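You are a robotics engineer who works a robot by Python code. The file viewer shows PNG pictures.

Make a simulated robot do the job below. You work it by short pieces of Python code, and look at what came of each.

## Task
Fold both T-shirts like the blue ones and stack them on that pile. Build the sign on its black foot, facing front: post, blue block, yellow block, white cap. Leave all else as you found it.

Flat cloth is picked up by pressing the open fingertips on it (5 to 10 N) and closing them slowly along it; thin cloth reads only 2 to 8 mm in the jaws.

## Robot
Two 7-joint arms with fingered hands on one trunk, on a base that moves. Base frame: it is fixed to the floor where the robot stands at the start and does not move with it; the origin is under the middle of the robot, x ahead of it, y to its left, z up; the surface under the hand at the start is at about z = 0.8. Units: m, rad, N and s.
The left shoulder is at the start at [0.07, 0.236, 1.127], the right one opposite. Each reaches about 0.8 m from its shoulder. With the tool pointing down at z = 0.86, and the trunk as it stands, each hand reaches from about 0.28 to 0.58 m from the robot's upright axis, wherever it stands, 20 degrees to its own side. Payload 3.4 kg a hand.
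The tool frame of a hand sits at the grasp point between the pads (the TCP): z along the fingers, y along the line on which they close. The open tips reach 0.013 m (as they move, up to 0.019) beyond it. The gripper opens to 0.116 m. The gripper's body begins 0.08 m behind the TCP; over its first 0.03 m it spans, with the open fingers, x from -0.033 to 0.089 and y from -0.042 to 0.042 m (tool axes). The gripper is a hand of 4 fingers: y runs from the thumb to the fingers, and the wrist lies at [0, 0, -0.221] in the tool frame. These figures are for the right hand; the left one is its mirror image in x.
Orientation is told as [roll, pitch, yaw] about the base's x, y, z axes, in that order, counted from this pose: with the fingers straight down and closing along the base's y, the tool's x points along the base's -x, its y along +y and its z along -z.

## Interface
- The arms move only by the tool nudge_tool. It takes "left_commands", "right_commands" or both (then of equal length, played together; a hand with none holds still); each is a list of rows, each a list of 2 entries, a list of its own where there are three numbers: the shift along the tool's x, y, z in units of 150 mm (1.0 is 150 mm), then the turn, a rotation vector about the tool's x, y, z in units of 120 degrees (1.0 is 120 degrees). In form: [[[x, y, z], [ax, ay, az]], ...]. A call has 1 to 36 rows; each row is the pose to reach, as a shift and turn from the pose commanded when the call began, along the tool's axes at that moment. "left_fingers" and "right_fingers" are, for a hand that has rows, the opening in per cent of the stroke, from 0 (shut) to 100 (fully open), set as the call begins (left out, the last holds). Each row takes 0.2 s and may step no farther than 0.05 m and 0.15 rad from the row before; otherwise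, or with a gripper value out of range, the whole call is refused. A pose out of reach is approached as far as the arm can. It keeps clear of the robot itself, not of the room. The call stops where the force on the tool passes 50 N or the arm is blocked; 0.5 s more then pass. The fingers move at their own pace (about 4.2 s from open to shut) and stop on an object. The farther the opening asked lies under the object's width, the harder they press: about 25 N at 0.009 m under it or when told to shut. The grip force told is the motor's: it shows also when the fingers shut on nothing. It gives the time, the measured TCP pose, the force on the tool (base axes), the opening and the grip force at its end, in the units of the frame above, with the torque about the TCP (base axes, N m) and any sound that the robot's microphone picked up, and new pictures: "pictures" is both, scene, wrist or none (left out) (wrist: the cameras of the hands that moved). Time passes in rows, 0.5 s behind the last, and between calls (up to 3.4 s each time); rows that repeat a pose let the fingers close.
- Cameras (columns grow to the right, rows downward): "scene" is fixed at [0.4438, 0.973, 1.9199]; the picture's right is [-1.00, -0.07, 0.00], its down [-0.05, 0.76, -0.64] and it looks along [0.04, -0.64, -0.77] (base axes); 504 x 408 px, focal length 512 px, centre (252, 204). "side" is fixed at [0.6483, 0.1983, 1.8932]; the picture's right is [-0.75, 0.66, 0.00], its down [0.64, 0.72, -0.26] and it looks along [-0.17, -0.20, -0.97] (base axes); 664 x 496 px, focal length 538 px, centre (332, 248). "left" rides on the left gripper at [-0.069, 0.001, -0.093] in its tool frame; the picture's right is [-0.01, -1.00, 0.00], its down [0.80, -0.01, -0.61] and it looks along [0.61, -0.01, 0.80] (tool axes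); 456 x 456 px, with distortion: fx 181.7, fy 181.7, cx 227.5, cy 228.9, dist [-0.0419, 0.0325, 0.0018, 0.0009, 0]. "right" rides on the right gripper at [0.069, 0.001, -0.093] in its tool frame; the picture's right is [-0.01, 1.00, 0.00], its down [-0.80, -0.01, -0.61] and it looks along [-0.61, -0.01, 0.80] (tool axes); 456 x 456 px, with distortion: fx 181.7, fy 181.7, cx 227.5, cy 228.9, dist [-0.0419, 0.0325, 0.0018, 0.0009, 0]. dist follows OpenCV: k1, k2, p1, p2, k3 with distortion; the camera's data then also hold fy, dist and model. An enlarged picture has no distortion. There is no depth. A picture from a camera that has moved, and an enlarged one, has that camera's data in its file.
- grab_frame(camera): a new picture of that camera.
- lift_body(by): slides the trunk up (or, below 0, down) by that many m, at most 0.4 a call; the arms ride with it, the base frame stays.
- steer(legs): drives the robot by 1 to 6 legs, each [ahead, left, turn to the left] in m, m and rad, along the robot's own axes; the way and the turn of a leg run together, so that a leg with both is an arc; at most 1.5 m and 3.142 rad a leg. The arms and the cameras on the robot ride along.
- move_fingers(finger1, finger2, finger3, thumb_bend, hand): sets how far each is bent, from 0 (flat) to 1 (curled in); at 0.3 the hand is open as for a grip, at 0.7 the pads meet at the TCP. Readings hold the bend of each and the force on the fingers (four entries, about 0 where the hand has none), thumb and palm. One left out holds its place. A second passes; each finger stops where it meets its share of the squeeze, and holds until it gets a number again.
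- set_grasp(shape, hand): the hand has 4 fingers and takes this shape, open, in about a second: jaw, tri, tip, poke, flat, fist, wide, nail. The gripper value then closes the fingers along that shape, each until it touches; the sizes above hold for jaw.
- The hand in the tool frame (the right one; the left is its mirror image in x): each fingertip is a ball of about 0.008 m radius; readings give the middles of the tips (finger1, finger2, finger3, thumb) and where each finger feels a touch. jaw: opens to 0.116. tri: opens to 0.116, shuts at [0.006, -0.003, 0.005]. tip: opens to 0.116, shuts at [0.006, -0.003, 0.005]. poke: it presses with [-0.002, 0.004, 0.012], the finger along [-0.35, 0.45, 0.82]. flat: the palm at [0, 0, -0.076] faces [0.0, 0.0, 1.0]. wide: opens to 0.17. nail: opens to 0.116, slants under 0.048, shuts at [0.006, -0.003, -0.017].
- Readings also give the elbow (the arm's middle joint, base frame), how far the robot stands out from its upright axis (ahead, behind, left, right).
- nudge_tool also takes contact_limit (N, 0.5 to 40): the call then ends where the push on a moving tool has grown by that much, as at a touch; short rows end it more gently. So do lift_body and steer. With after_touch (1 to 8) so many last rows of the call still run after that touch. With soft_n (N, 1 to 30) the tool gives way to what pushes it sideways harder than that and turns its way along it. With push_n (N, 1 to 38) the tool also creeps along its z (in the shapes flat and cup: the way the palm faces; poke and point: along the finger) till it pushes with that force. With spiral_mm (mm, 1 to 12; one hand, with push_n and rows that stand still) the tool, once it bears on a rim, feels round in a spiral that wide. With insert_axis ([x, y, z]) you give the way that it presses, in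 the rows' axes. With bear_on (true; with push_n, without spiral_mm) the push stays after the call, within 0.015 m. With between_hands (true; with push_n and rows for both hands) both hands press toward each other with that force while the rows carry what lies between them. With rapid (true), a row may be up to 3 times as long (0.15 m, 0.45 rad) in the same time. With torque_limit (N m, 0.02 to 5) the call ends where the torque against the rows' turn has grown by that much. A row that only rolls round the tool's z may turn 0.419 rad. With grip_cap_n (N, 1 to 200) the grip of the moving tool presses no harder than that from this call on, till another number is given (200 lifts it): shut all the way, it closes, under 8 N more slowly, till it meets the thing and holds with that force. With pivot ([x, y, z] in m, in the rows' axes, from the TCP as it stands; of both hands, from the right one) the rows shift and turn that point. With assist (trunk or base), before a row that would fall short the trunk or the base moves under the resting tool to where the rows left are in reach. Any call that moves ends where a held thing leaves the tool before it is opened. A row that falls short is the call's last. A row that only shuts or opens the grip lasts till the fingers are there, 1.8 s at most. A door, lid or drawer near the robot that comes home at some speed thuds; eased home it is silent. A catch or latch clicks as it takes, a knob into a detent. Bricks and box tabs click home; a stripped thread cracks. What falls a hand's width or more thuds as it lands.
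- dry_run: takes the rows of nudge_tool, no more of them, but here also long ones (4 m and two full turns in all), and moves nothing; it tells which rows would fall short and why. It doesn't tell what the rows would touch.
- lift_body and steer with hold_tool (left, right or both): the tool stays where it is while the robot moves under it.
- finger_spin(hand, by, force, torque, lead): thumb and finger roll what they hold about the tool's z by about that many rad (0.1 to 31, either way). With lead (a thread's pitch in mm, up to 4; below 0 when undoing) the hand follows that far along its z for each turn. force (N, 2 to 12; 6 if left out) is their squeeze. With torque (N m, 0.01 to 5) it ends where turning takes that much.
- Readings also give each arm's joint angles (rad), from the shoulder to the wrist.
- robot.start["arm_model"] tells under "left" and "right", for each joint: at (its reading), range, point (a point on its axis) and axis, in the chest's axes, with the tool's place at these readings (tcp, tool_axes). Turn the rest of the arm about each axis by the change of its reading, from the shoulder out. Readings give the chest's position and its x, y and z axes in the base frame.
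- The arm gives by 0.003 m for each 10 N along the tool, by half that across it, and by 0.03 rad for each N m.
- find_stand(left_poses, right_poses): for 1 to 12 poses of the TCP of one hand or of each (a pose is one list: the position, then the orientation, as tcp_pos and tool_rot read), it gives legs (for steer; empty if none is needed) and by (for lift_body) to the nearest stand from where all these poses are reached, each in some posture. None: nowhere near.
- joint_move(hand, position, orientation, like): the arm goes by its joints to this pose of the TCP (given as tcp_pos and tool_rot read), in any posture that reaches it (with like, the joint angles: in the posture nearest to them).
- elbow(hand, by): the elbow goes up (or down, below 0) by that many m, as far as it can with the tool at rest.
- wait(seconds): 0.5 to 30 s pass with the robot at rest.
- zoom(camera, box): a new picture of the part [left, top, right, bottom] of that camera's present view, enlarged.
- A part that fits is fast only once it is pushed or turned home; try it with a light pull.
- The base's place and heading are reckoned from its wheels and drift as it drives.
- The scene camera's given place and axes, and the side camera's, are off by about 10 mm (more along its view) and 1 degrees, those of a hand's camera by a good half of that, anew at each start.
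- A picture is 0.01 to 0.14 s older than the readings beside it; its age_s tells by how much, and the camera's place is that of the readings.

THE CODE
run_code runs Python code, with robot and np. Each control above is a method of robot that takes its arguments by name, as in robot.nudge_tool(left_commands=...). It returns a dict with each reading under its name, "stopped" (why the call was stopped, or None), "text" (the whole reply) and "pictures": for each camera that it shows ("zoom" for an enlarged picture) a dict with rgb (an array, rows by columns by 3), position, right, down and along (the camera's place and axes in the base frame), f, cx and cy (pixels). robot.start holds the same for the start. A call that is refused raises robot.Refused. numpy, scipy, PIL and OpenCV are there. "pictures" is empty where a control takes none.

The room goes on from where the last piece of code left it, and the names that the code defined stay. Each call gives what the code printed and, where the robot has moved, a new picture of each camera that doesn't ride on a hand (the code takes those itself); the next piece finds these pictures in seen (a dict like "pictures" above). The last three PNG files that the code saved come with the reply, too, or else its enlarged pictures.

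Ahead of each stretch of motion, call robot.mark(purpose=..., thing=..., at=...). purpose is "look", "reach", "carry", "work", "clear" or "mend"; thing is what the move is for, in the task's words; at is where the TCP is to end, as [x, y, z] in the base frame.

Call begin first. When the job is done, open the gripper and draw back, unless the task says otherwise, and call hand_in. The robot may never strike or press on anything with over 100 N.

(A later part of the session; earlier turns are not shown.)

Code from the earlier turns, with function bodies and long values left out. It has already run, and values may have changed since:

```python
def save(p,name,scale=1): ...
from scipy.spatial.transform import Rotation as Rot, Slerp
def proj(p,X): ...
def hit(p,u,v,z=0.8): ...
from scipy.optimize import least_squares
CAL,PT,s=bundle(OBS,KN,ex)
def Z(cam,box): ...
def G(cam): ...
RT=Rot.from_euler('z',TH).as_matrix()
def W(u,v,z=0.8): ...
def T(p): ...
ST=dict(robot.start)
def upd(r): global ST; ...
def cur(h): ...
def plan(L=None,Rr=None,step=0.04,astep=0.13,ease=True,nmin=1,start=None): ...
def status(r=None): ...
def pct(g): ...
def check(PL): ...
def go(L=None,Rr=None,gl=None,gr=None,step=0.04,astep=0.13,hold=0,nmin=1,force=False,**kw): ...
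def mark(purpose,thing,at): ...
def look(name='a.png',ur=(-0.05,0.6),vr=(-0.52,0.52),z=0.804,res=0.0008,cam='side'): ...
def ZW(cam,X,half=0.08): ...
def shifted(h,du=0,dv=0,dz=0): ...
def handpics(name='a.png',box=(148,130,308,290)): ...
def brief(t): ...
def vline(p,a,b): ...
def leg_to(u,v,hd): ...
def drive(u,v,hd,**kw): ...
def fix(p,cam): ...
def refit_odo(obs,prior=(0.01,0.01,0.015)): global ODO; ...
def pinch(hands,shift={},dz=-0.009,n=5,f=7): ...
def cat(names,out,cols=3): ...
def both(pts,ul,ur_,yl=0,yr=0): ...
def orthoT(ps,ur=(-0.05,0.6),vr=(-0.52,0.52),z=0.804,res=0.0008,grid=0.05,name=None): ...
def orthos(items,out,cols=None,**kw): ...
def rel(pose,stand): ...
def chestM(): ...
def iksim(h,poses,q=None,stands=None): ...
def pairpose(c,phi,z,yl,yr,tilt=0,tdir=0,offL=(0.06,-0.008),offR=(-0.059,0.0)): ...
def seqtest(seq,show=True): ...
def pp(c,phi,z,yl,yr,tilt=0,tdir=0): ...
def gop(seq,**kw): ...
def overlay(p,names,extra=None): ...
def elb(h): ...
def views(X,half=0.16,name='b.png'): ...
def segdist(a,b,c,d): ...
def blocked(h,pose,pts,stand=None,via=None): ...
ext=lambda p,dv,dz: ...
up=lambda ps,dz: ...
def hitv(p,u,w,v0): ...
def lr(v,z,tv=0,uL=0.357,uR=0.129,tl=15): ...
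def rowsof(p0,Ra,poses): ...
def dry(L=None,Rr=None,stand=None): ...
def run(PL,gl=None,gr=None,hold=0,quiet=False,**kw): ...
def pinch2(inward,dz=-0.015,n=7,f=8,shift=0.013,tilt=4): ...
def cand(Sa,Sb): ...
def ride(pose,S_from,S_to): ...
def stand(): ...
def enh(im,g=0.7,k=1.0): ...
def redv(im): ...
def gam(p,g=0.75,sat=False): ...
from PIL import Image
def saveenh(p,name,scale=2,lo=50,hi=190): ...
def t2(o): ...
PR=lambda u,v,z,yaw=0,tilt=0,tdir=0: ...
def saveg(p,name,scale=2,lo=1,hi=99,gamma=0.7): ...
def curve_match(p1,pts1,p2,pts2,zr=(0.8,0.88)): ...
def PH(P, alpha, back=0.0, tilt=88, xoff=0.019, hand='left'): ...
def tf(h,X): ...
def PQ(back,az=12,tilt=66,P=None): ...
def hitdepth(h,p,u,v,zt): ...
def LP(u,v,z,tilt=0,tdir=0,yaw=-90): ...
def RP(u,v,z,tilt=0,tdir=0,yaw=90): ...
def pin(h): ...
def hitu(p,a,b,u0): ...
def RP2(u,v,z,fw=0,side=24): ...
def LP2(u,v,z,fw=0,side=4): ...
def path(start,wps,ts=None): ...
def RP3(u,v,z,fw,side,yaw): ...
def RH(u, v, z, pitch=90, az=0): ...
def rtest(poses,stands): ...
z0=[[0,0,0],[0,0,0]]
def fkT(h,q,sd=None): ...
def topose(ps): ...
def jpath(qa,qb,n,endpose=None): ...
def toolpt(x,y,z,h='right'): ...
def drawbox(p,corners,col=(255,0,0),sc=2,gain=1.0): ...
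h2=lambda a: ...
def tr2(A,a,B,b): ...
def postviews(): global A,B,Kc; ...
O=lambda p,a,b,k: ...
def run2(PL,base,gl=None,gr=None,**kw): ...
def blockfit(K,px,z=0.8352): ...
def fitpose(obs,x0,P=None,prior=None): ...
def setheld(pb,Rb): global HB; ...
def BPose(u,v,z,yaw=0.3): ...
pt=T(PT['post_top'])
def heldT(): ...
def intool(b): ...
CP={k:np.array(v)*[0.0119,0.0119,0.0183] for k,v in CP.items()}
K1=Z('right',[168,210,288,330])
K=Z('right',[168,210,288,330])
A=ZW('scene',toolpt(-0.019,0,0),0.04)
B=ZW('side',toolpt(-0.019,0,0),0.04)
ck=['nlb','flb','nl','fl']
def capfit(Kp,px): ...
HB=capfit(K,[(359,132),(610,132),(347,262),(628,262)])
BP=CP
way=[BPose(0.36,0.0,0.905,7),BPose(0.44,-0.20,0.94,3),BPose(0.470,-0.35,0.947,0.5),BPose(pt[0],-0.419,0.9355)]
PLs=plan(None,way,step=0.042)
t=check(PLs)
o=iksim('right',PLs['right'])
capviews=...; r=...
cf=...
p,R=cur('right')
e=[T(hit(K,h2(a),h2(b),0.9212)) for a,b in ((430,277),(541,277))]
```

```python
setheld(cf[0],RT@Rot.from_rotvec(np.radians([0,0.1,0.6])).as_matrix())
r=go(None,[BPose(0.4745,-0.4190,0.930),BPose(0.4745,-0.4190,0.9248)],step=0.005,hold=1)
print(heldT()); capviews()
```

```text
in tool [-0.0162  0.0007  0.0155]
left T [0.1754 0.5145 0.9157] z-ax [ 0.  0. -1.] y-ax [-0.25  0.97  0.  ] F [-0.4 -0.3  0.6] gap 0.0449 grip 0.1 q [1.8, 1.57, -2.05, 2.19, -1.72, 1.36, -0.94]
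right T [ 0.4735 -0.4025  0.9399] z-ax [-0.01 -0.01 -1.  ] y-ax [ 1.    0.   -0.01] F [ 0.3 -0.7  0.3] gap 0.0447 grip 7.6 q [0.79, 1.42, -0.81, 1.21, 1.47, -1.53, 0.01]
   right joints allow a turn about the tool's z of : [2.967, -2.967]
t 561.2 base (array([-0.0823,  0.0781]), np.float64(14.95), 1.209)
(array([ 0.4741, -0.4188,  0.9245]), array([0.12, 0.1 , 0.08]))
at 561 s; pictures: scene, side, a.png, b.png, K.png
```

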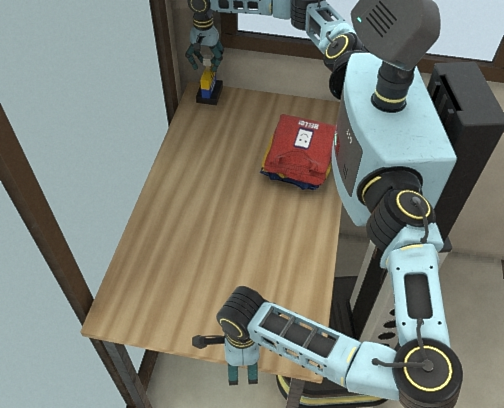

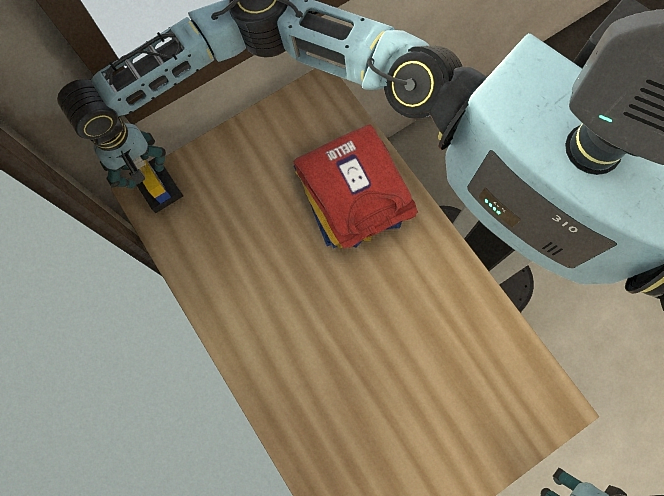

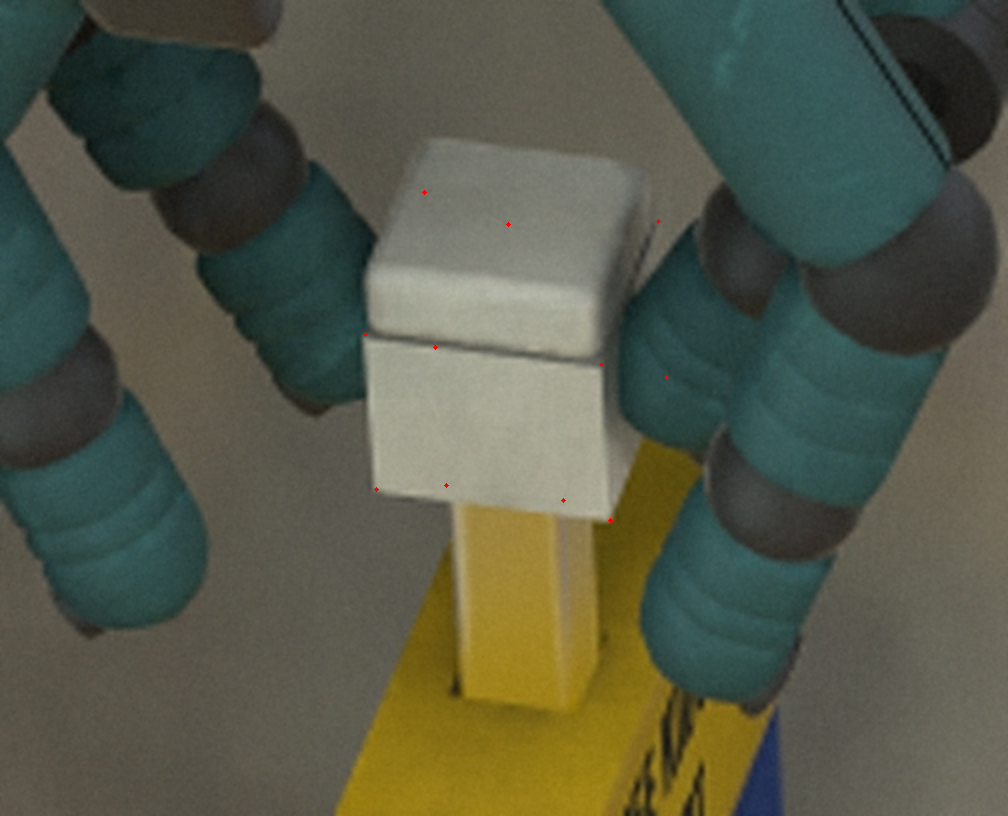

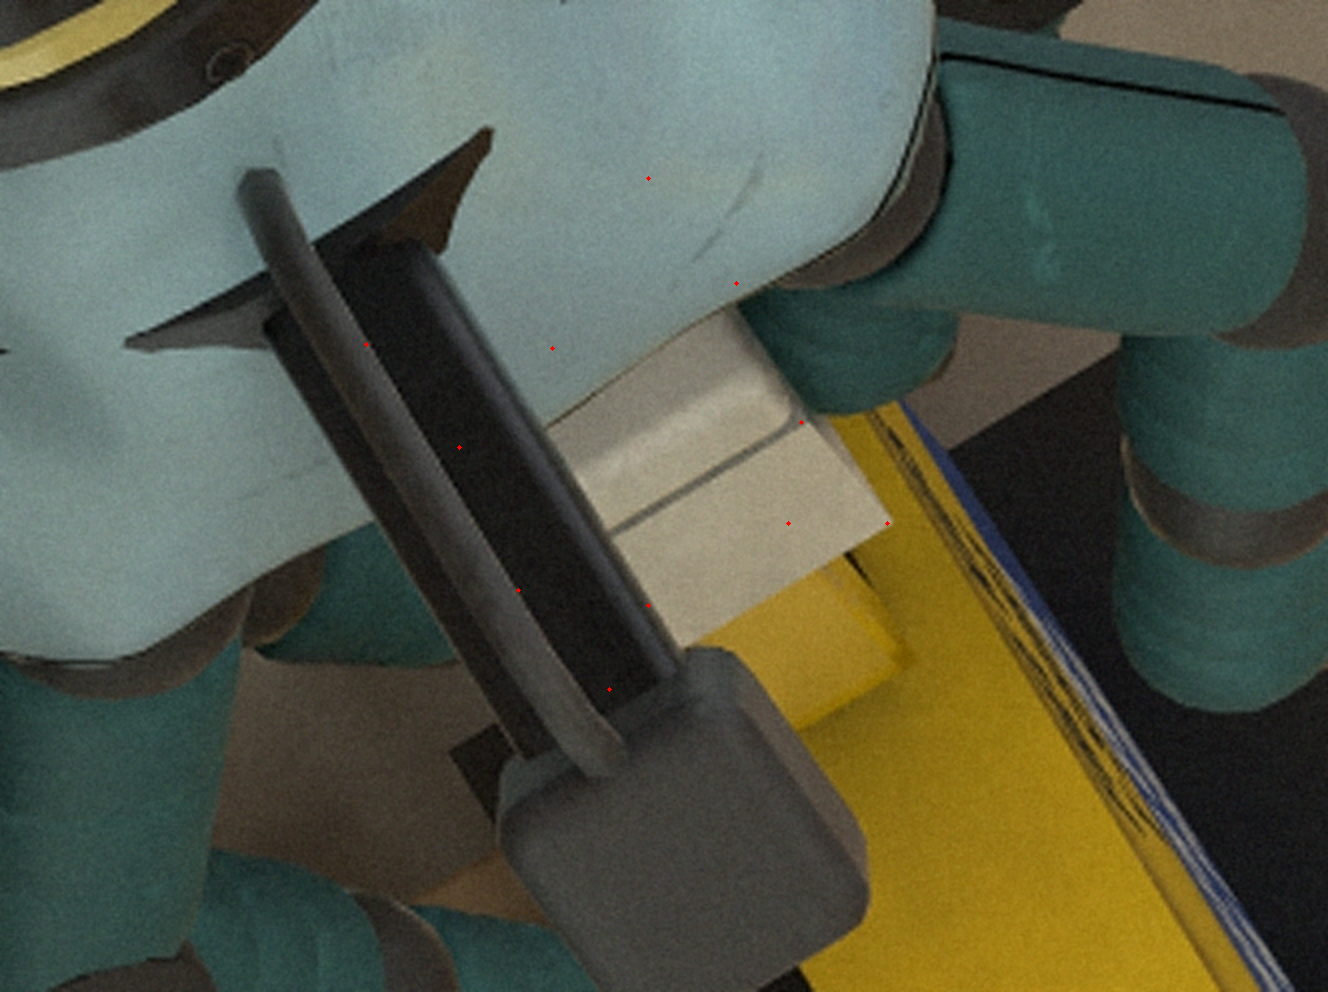

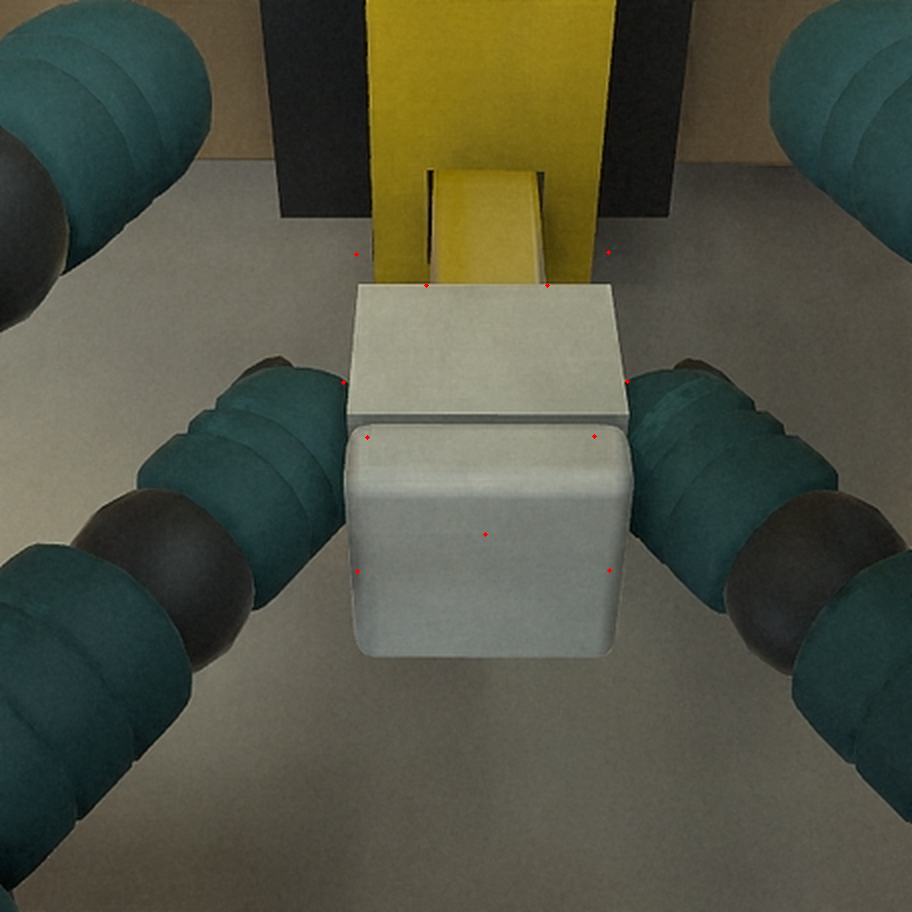

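```python
mark('work','white cap',BPose(0.4746,-0.419,0.9035)[0])
zs=[0.923,0.921,0.919,0.9165,0.914,0.911,0.908,0.906,0.904,0.902,0.900,0.898,0.896]
PL={'right':[BPose(0.4746,-0.4190,z) for z in zs]}
r=run(PL,contact_limit=4)
print(heldT(),ST['right_finger forces']); print([l for l in r['text'].split('\n') if not l.startswith(('left_','right_','chest','trunk','robot','stands','time'))])
capviews(0.915)
```

```text
STOPPED: stopped in row 13 (right hand): the force on the tool changed by as much as was asked; the commanded pose now lies on the row's line, as far along as the tool got
left T [0.1754 0.5147 0.9156] z-ax [ 0. -0. -1.] y-ax [-0.25  0.97 -0.  ] F [-0.4  0.   1. ] gap 0.0449 grip 0.1 q [1.8, 1.56, -2.05, 2.18, -1.72, 1.36, -0.94]
right T [ 0.4742 -0.4023  0.9184] z-ax [ 0.   -0.01 -1.  ] y-ax [ 1.    0.01 -0.  ] F [ 0.3 -0.4  2.7] gap 0.0447 grip 8.7 q [0.75, 1.41, -0.83, 1.2, 1.48, -1.46, -0.0]
   right joints allow a turn about the tool's z of : [2.967, -2.967]
t 564.3 base (array([-0.0823,  0.0781]), np.float64(14.95), 1.209)
(array([ 0.475 , -0.4186,  0.903 ]), array([ 0.12, -0.3 ,  0.49])) [0.0, 8.7, 8.7, 0.0, 0.0, 0.0]
["right joints allow a turn about the tool's z of: [2.967, -2.967]", "stopped in row 13 (right hand): the force on the tool changed by as much as was asked; the commanded pose now lies on the row's line, as far along as the tool got"]
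at 564 s; pictures: scene, side, a.png, b.png, K.png
```

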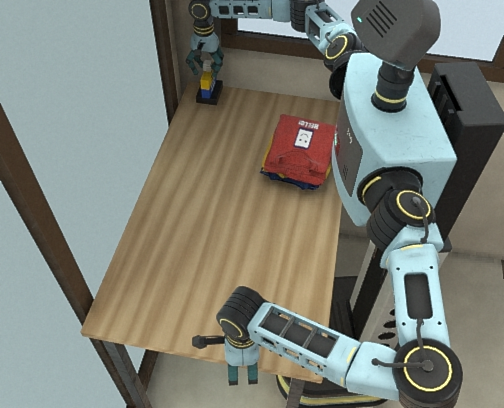

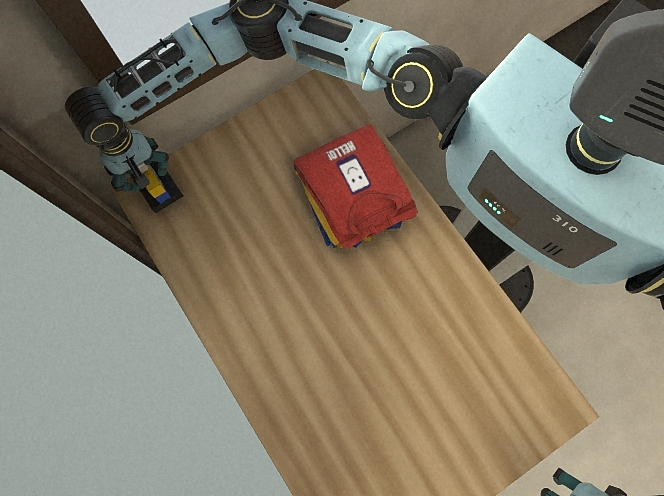

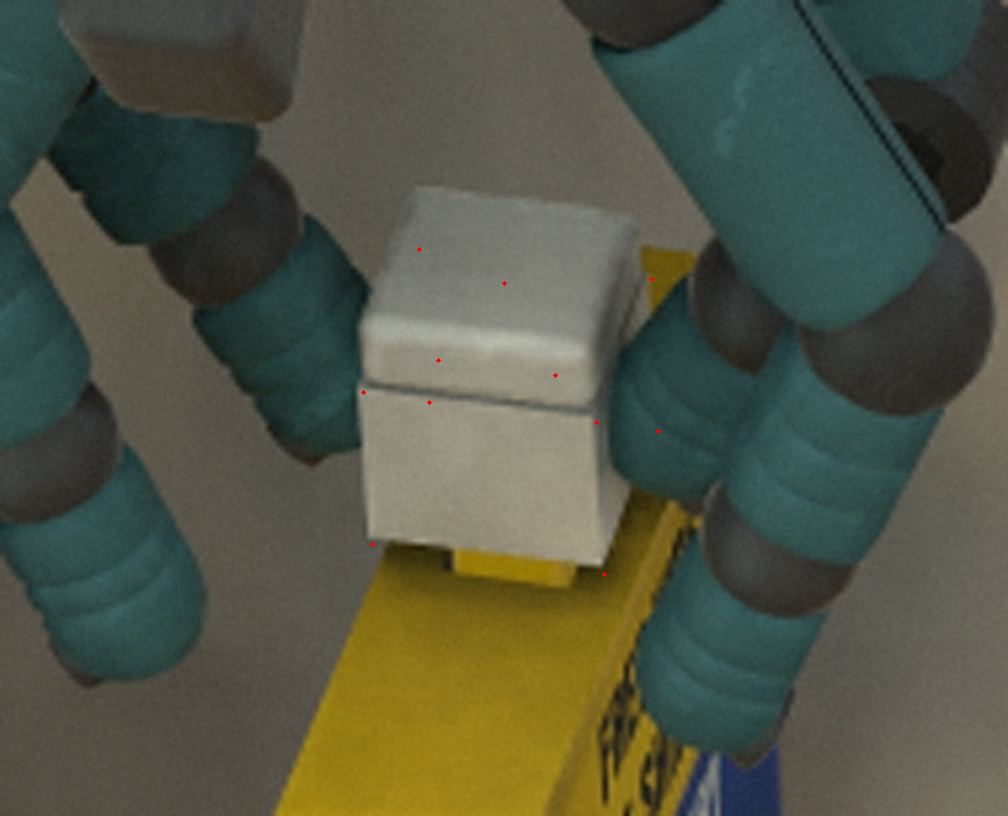

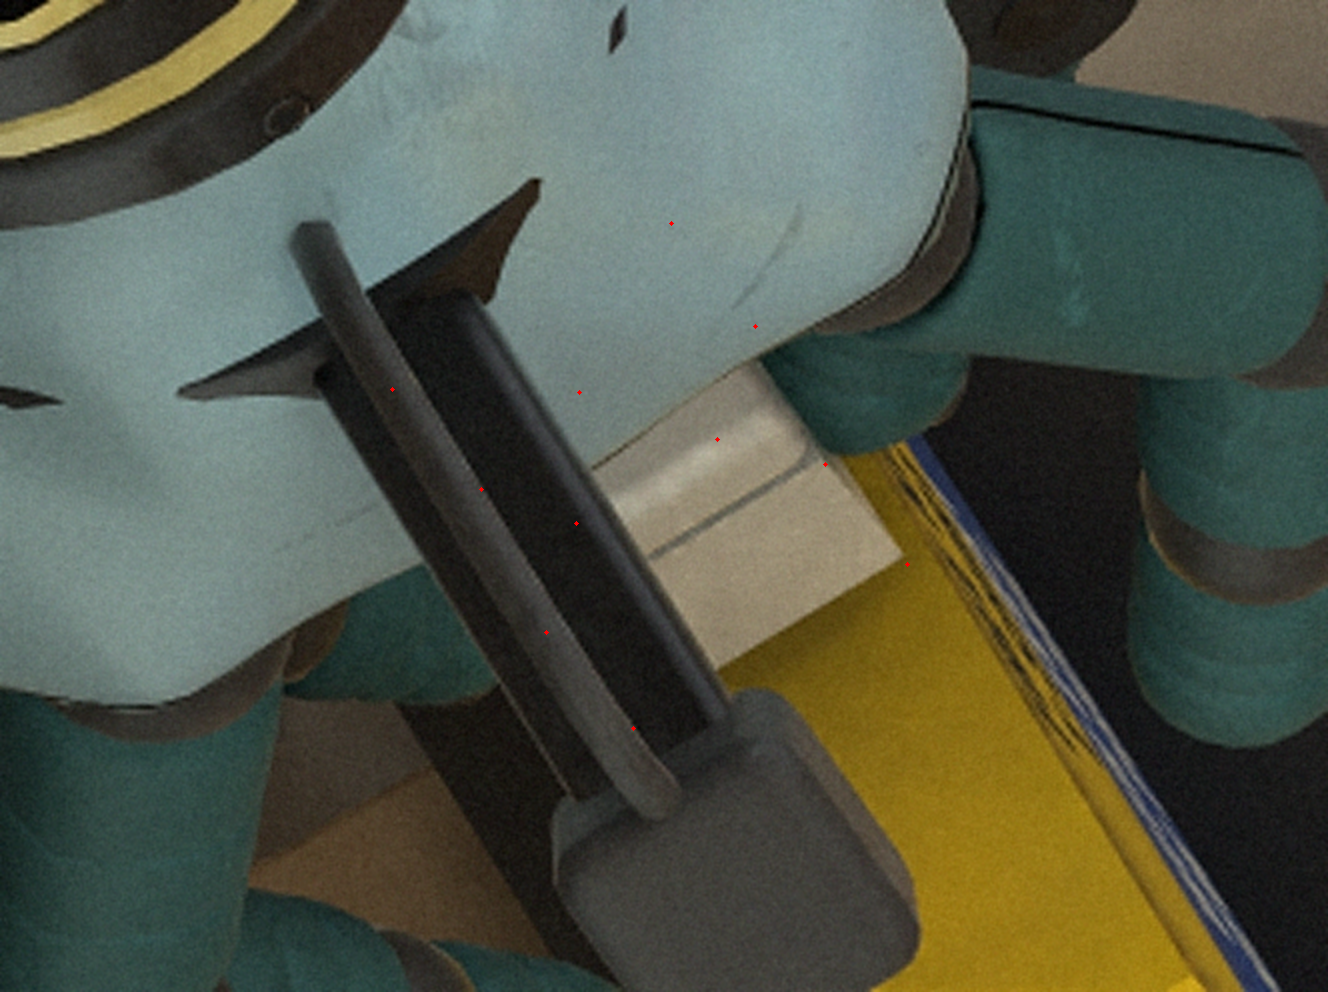

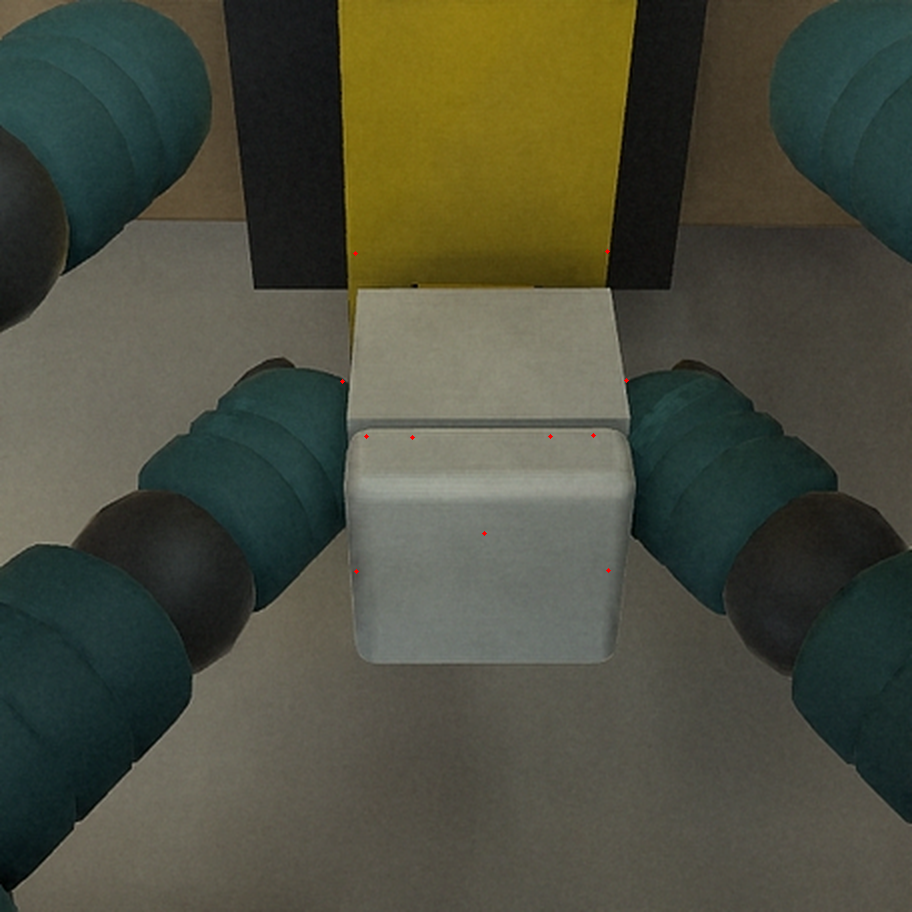

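```python
r=upd(robot.nudge_tool(right_commands=[z0]*3,right_fingers=pct(0.05))); status(r); print(ST['right_fingertips'],ST['right_finger forces'])
assert max(ST['right_finger forces'])<1
mark('work','white cap',W(0.4745,-0.42,0.852))
r=go(None,[PR(0.4742,-0.413,0.90,-89.6),PR(0.4742,-0.419,0.868,-89.6)],step=0.02)
X=W(0.4746,-0.415,0.90)
A=ZW('scene',X,0.06); K=Z('right',[128,200,328,400]); save(A,'a.png',2); save(K,'K.png',2)
```

```text
left T [0.1754 0.5145 0.9158] z-ax [ 0.  0. -1.] y-ax [-0.25  0.97  0.  ] F [-0.2  0.3  1.1] gap 0.0449 grip 0.1 q [1.8, 1.57, -2.05, 2.19, -1.72, 1.36, -0.94]
right T [ 0.4742 -0.4025  0.9174] z-ax [ 0. -0. -1.] y-ax [1.   0.01 0.  ] F [ 0.3 -0.3  0.6] gap 0.0498 grip 0.1 q [0.75, 1.41, -0.83, 1.2, 1.48, -1.46, -0.0]
   right joints allow a turn about the tool's z of : [2.967, -2.967]
t 565.6 base (array([-0.0823,  0.0781]), np.float64(14.95), 1.209)
[[0.0188, 0.0331, 0.0054], [-0.0183, 0.0322, 0.0039], [-0.0193, -0.0319, 0.0052], [0.018, -0.0331, 0.0057]] [0.0, 0.0, 0.0, 0.0, 0.0, 0.1]
left T [0.1754 0.5145 0.9158] z-ax [ 0.  0. -1.] y-ax [-0.25  0.97  0.  ] F [-0.3  0.2  1.2] gap 0.0449 grip 0.1 q [1.8, 1.57, -2.05, 2.19, -1.72, 1.36, -0.94]
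right T [ 0.4741 -0.4187  0.8685] z-ax [-0. -0. -1.] y-ax [ 1.  0. -0.] F [-0.1 -0.1  0.5] gap 0.0498 grip 0.0 q [0.7, 1.33, -0.84, 1.06, 1.48, -1.36, -0.08]
   right joints allow a turn about the tool's z of : [2.967, -2.793]
t 566.9 base (array([-0.0823,  0.0781]), np.float64(14.95), 1.209)
at 567 s; pictures: scene, side, a.png, K.png
```

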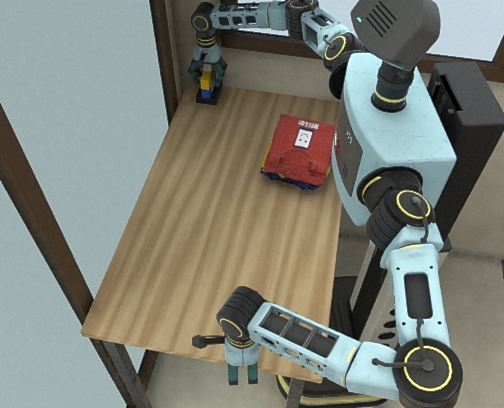

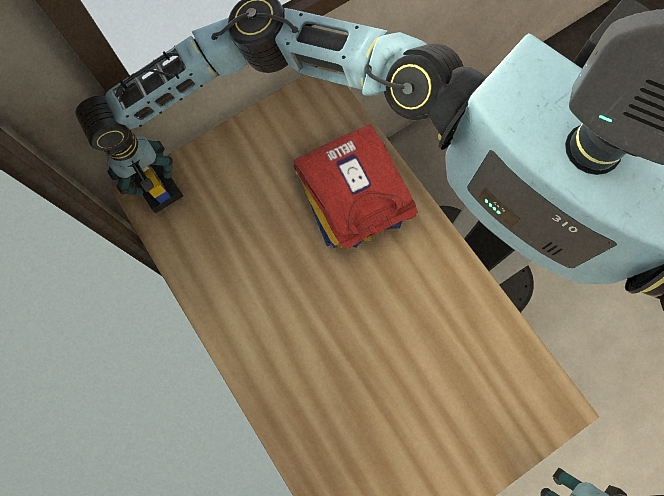

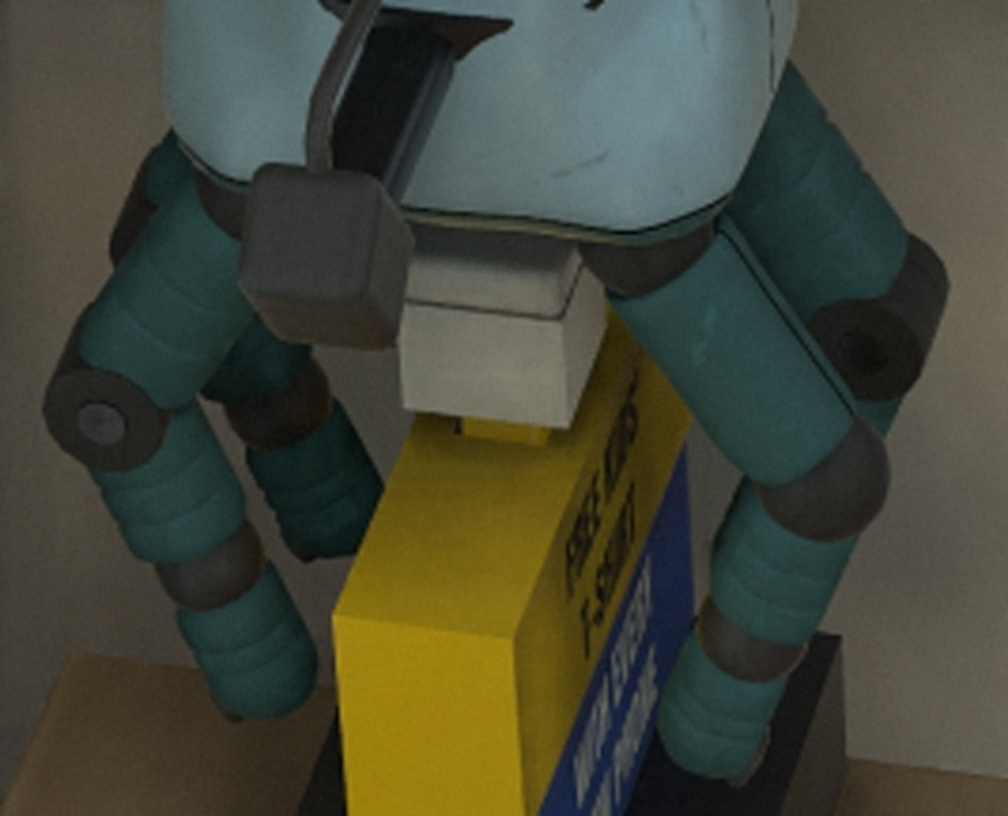

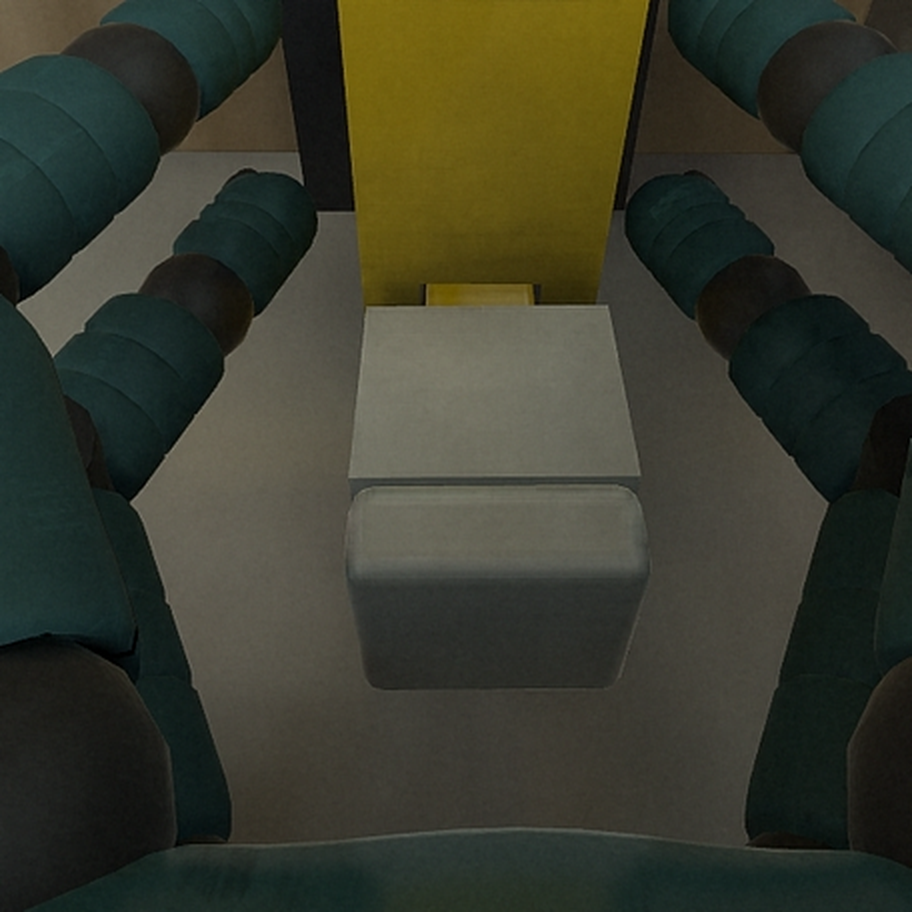

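```python
zs=[0.863,0.858,0.854]+list(np.arange(0.852,0.829,-0.002))
PL={'right':[PR(0.4742,-0.419,z,-89.6) for z in zs]}
r=run(PL,contact_limit=33)
print(ST['right_finger forces'],ST['right_wrist_torque']); print([l for l in r['text'].split('\n') if not l.startswith(('left_','right_','chest','trunk','robot','stands','time'))])
A0=A; A=ZW('scene',X,0.06); save(A,'a.png',2)
```

```text
STOPPED: stopped in row 15 (right hand): the force on the tool changed by as much as was asked; the commanded pose now lies on the row's line, as far along as the tool got
left T [0.1752 0.5154 0.9154] z-ax [ 0. -0. -1.] y-ax [-0.25  0.97 -0.  ] F [-0.9  0.6  0.4] gap 0.0449 grip 0.1 q [1.8, 1.56, -2.05, 2.18, -1.71, 1.36, -0.94]
right T [ 0.4753 -0.4198  0.8483] z-ax [ 0. -0. -1.] y-ax [ 1.    0.01 -0.  ] F [-0.4 -0.7  9.3] gap 0.0498 grip 0.1 q [0.68, 1.29, -0.84, 1.0, 1.46, -1.33, -0.12]
   right joints allow a turn about the tool's z of : [3.142, -2.793]
t 570.8 base (array([-0.0823,  0.0781]), np.float64(14.95), 1.2086)
[0.0, 0.0, 0.1, 0.0, 0.0, 9.7] [0.11, -0.05, -0.02]
["right joints allow a turn about the tool's z of: [3.142, -2.793]", "stopped in row 15 (right hand): the force on the tool changed by as much as was asked; the commanded pose now lies on the row's line, as far along as the tool got"]
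at 571 s; pictures: scene, side, a.png
```

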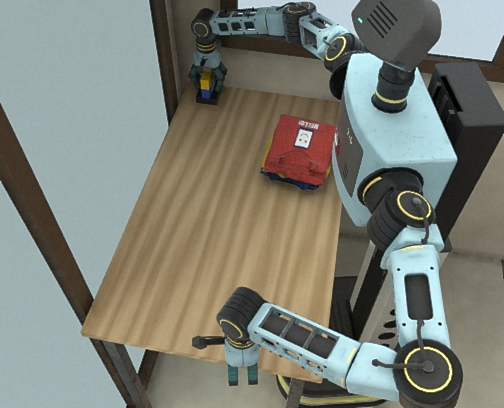

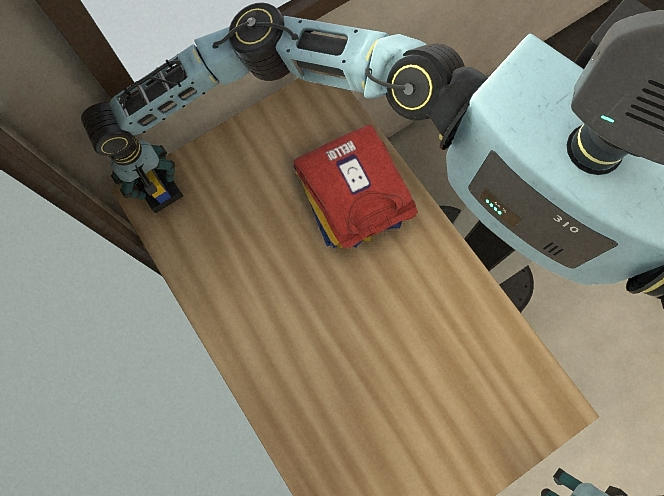

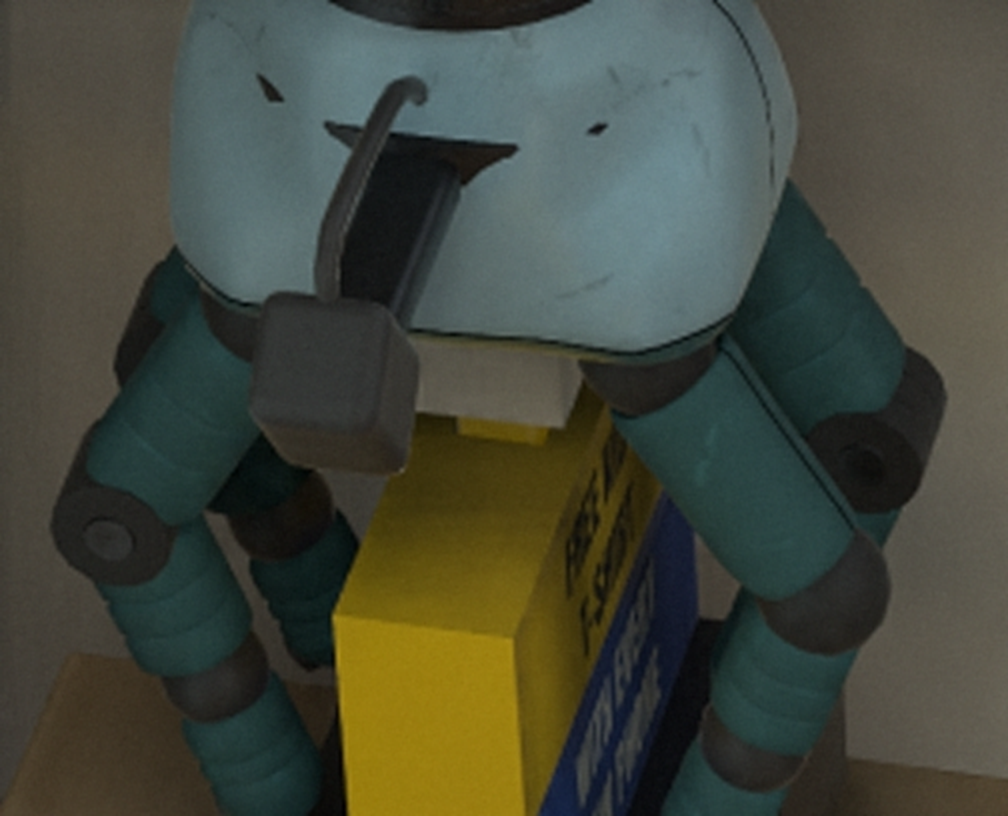

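```python
mark('clear','white cap',W(0.40,-0.05,0.98))
way=[PR(0.4745,-0.4195,0.89,-89.6),PR(0.4742,-0.416,0.945,-89.6),PR(0.468,-0.37,0.978,-88),PR(0.435,-0.2,0.985,-85),PR(0.40,-0.05,0.975,-82)]
PLs=plan(None,way,step=0.035); t=check(PLs); print(t,len(PLs['right']))
for ps in PLs['right'][:8]: print(np.round(T(ps[0]),4))
if 'every row' in t:
    r=run(PLs,gr=0.06); print(elb('right'))
    X=W(0.474,-0.418,0.87)
    A=ZW('scene',X,0.085); B=ZW('side',X,0.085); g=G('right'); uv=proj(g,X); print(uv)
    save(A,'a.png',2); save(B,'b.png',2)
    K=Z('right',[float(uv[0]-50),float(uv[1]-50),float(uv[0]+50),float(uv[1]+50)]); save(K,'K.png',2)
```

```text
every row is in reach 16
[ 0.4748 -0.4197  0.8664]
[ 0.4745 -0.4193  0.8992]
[ 0.4744 -0.4175  0.932 ]
[ 0.4728 -0.4051  0.9609]
[ 0.4689 -0.3768  0.9766]
[ 0.4641 -0.3446  0.9802]
[ 0.4583 -0.3123  0.9823]
[ 0.4519 -0.2802  0.9837]
left T [0.1753 0.5153 0.9152] z-ax [ 0. -0. -1.] y-ax [-0.25  0.97 -0.  ] F [-1.2  0.4 -0.3] gap 0.0449 grip 0.2 q [1.8, 1.57, -2.05, 2.19, -1.72, 1.36, -0.94]
right T [ 0.3977 -0.0497  0.9725] z-ax [ 0.    0.01 -1.  ] y-ax [0.99 0.14 0.  ] F [-0.1 -0.8 -0.1] gap 0.0598 grip 0.0 q [0.91, 1.0, -0.85, 2.02, 1.31, -1.83, 0.97]
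   right joints allow a turn about the tool's z of : [2.094, -4.014]
t 575.0 base (array([-0.0823,  0.0781]), np.float64(14.95), 1.2095)
[ 0.24010347 -0.30445235  1.122     ]
[239.01161058 331.60394426]
at 575 s; pictures: scene, side, a.png, b.png, K.png
```

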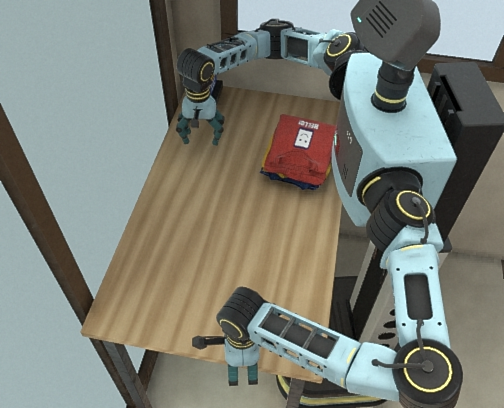

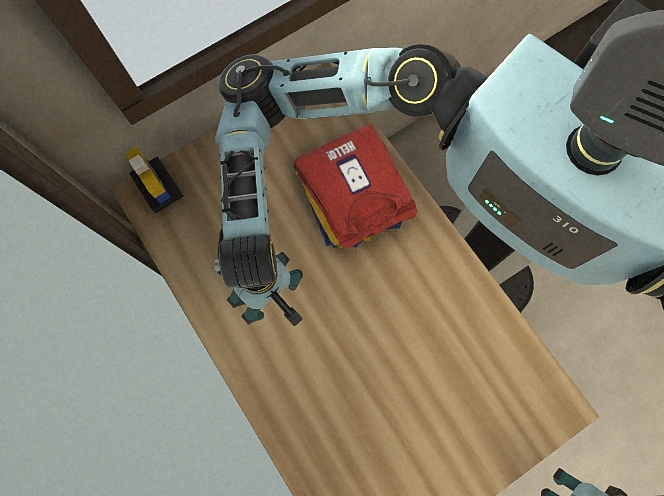

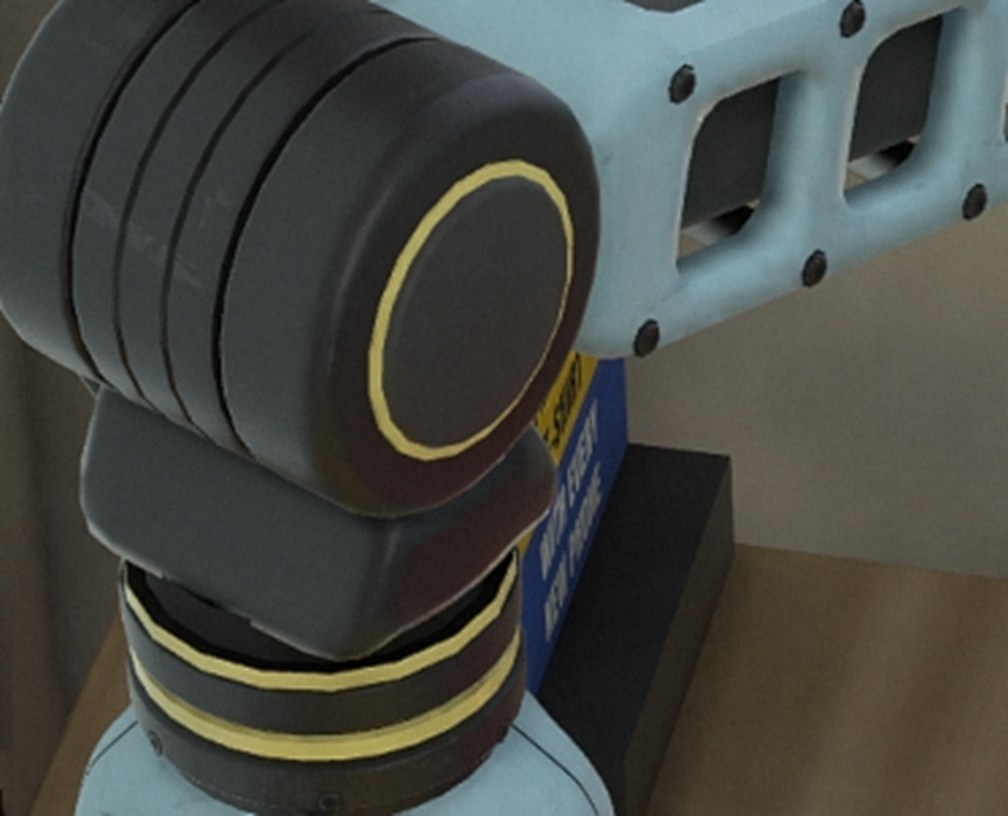

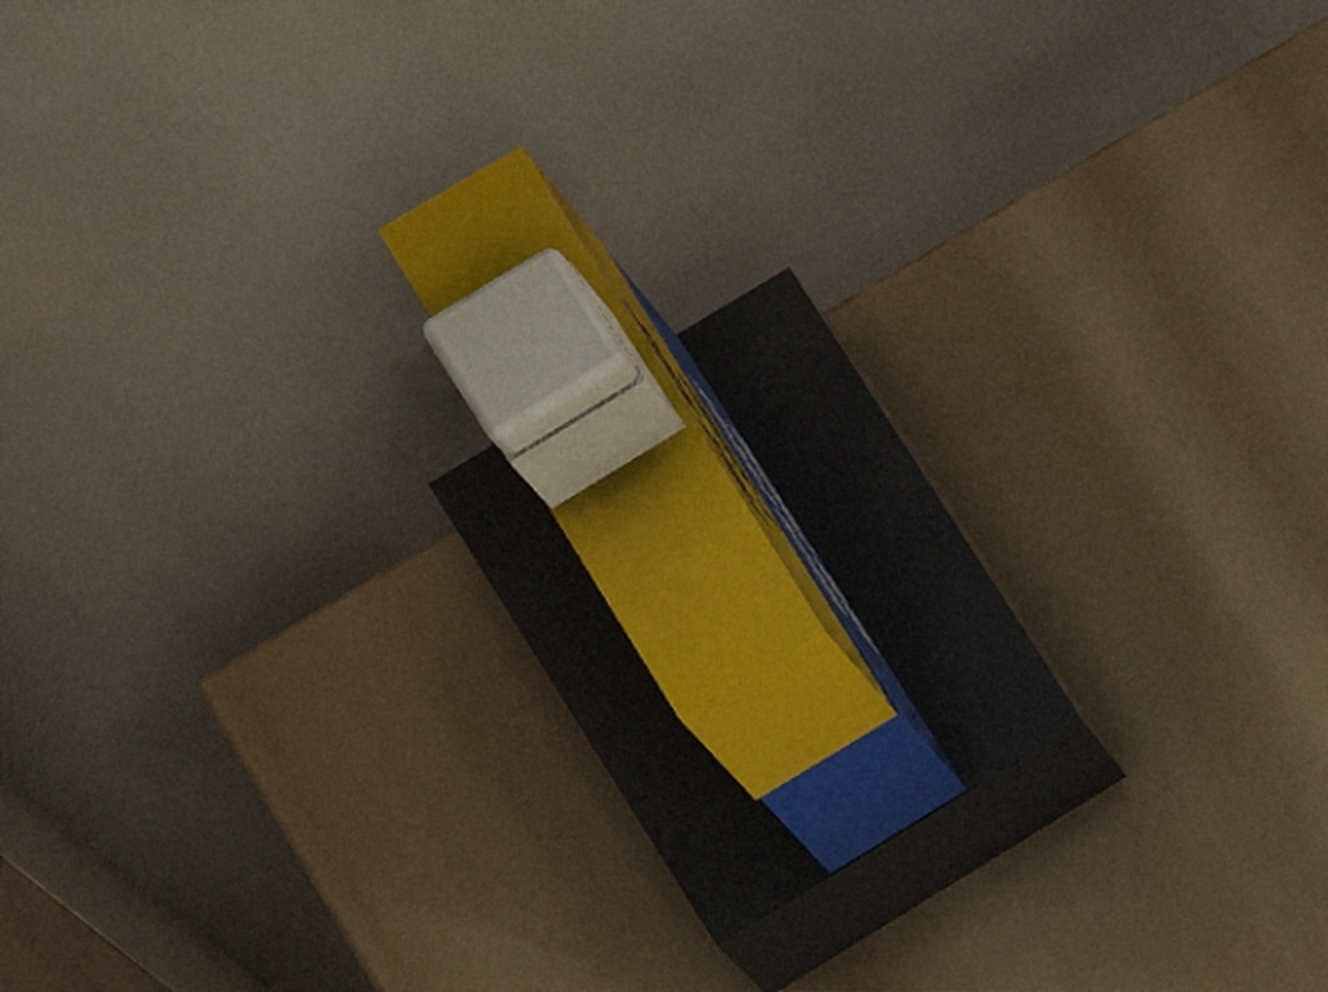

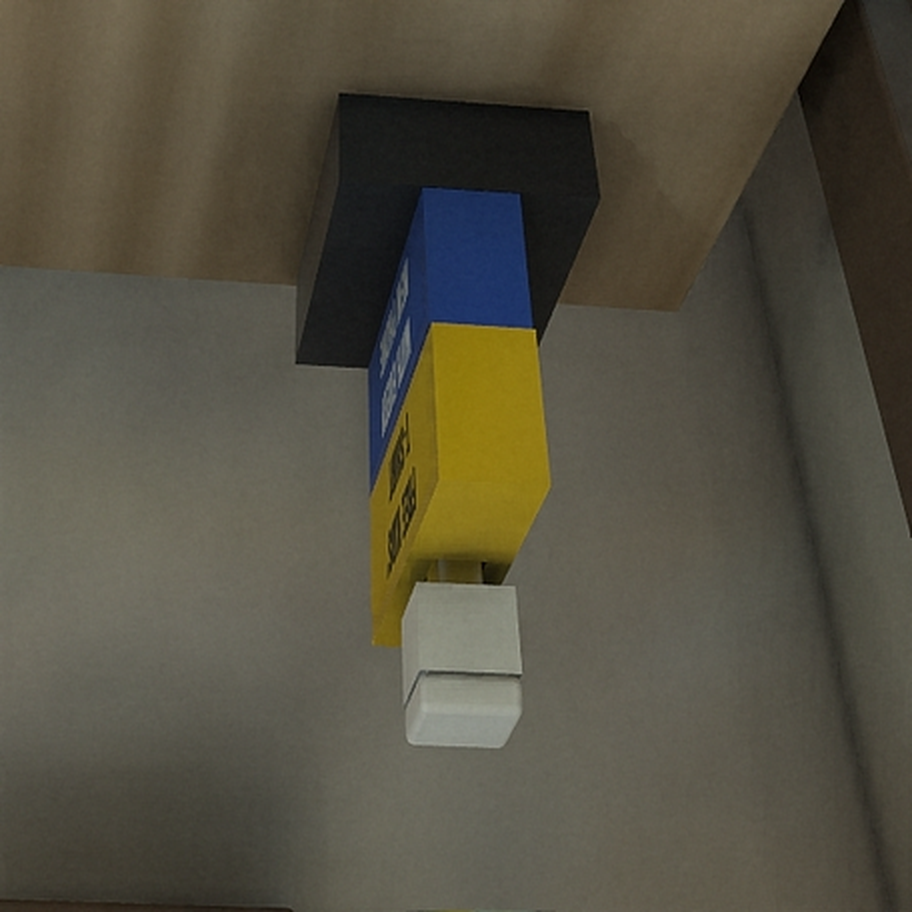

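```python
X=W(0.14,-0.165,0.87)
A=ZW('scene',X,0.17); B=ZW('side',X,0.17); save(A,'a.png',2); save(B,'b.png',2)
g=G('right'); save(g,'K.png',2)
```

```text
at 575 s; pictures: a.png, b.png, K.png
```

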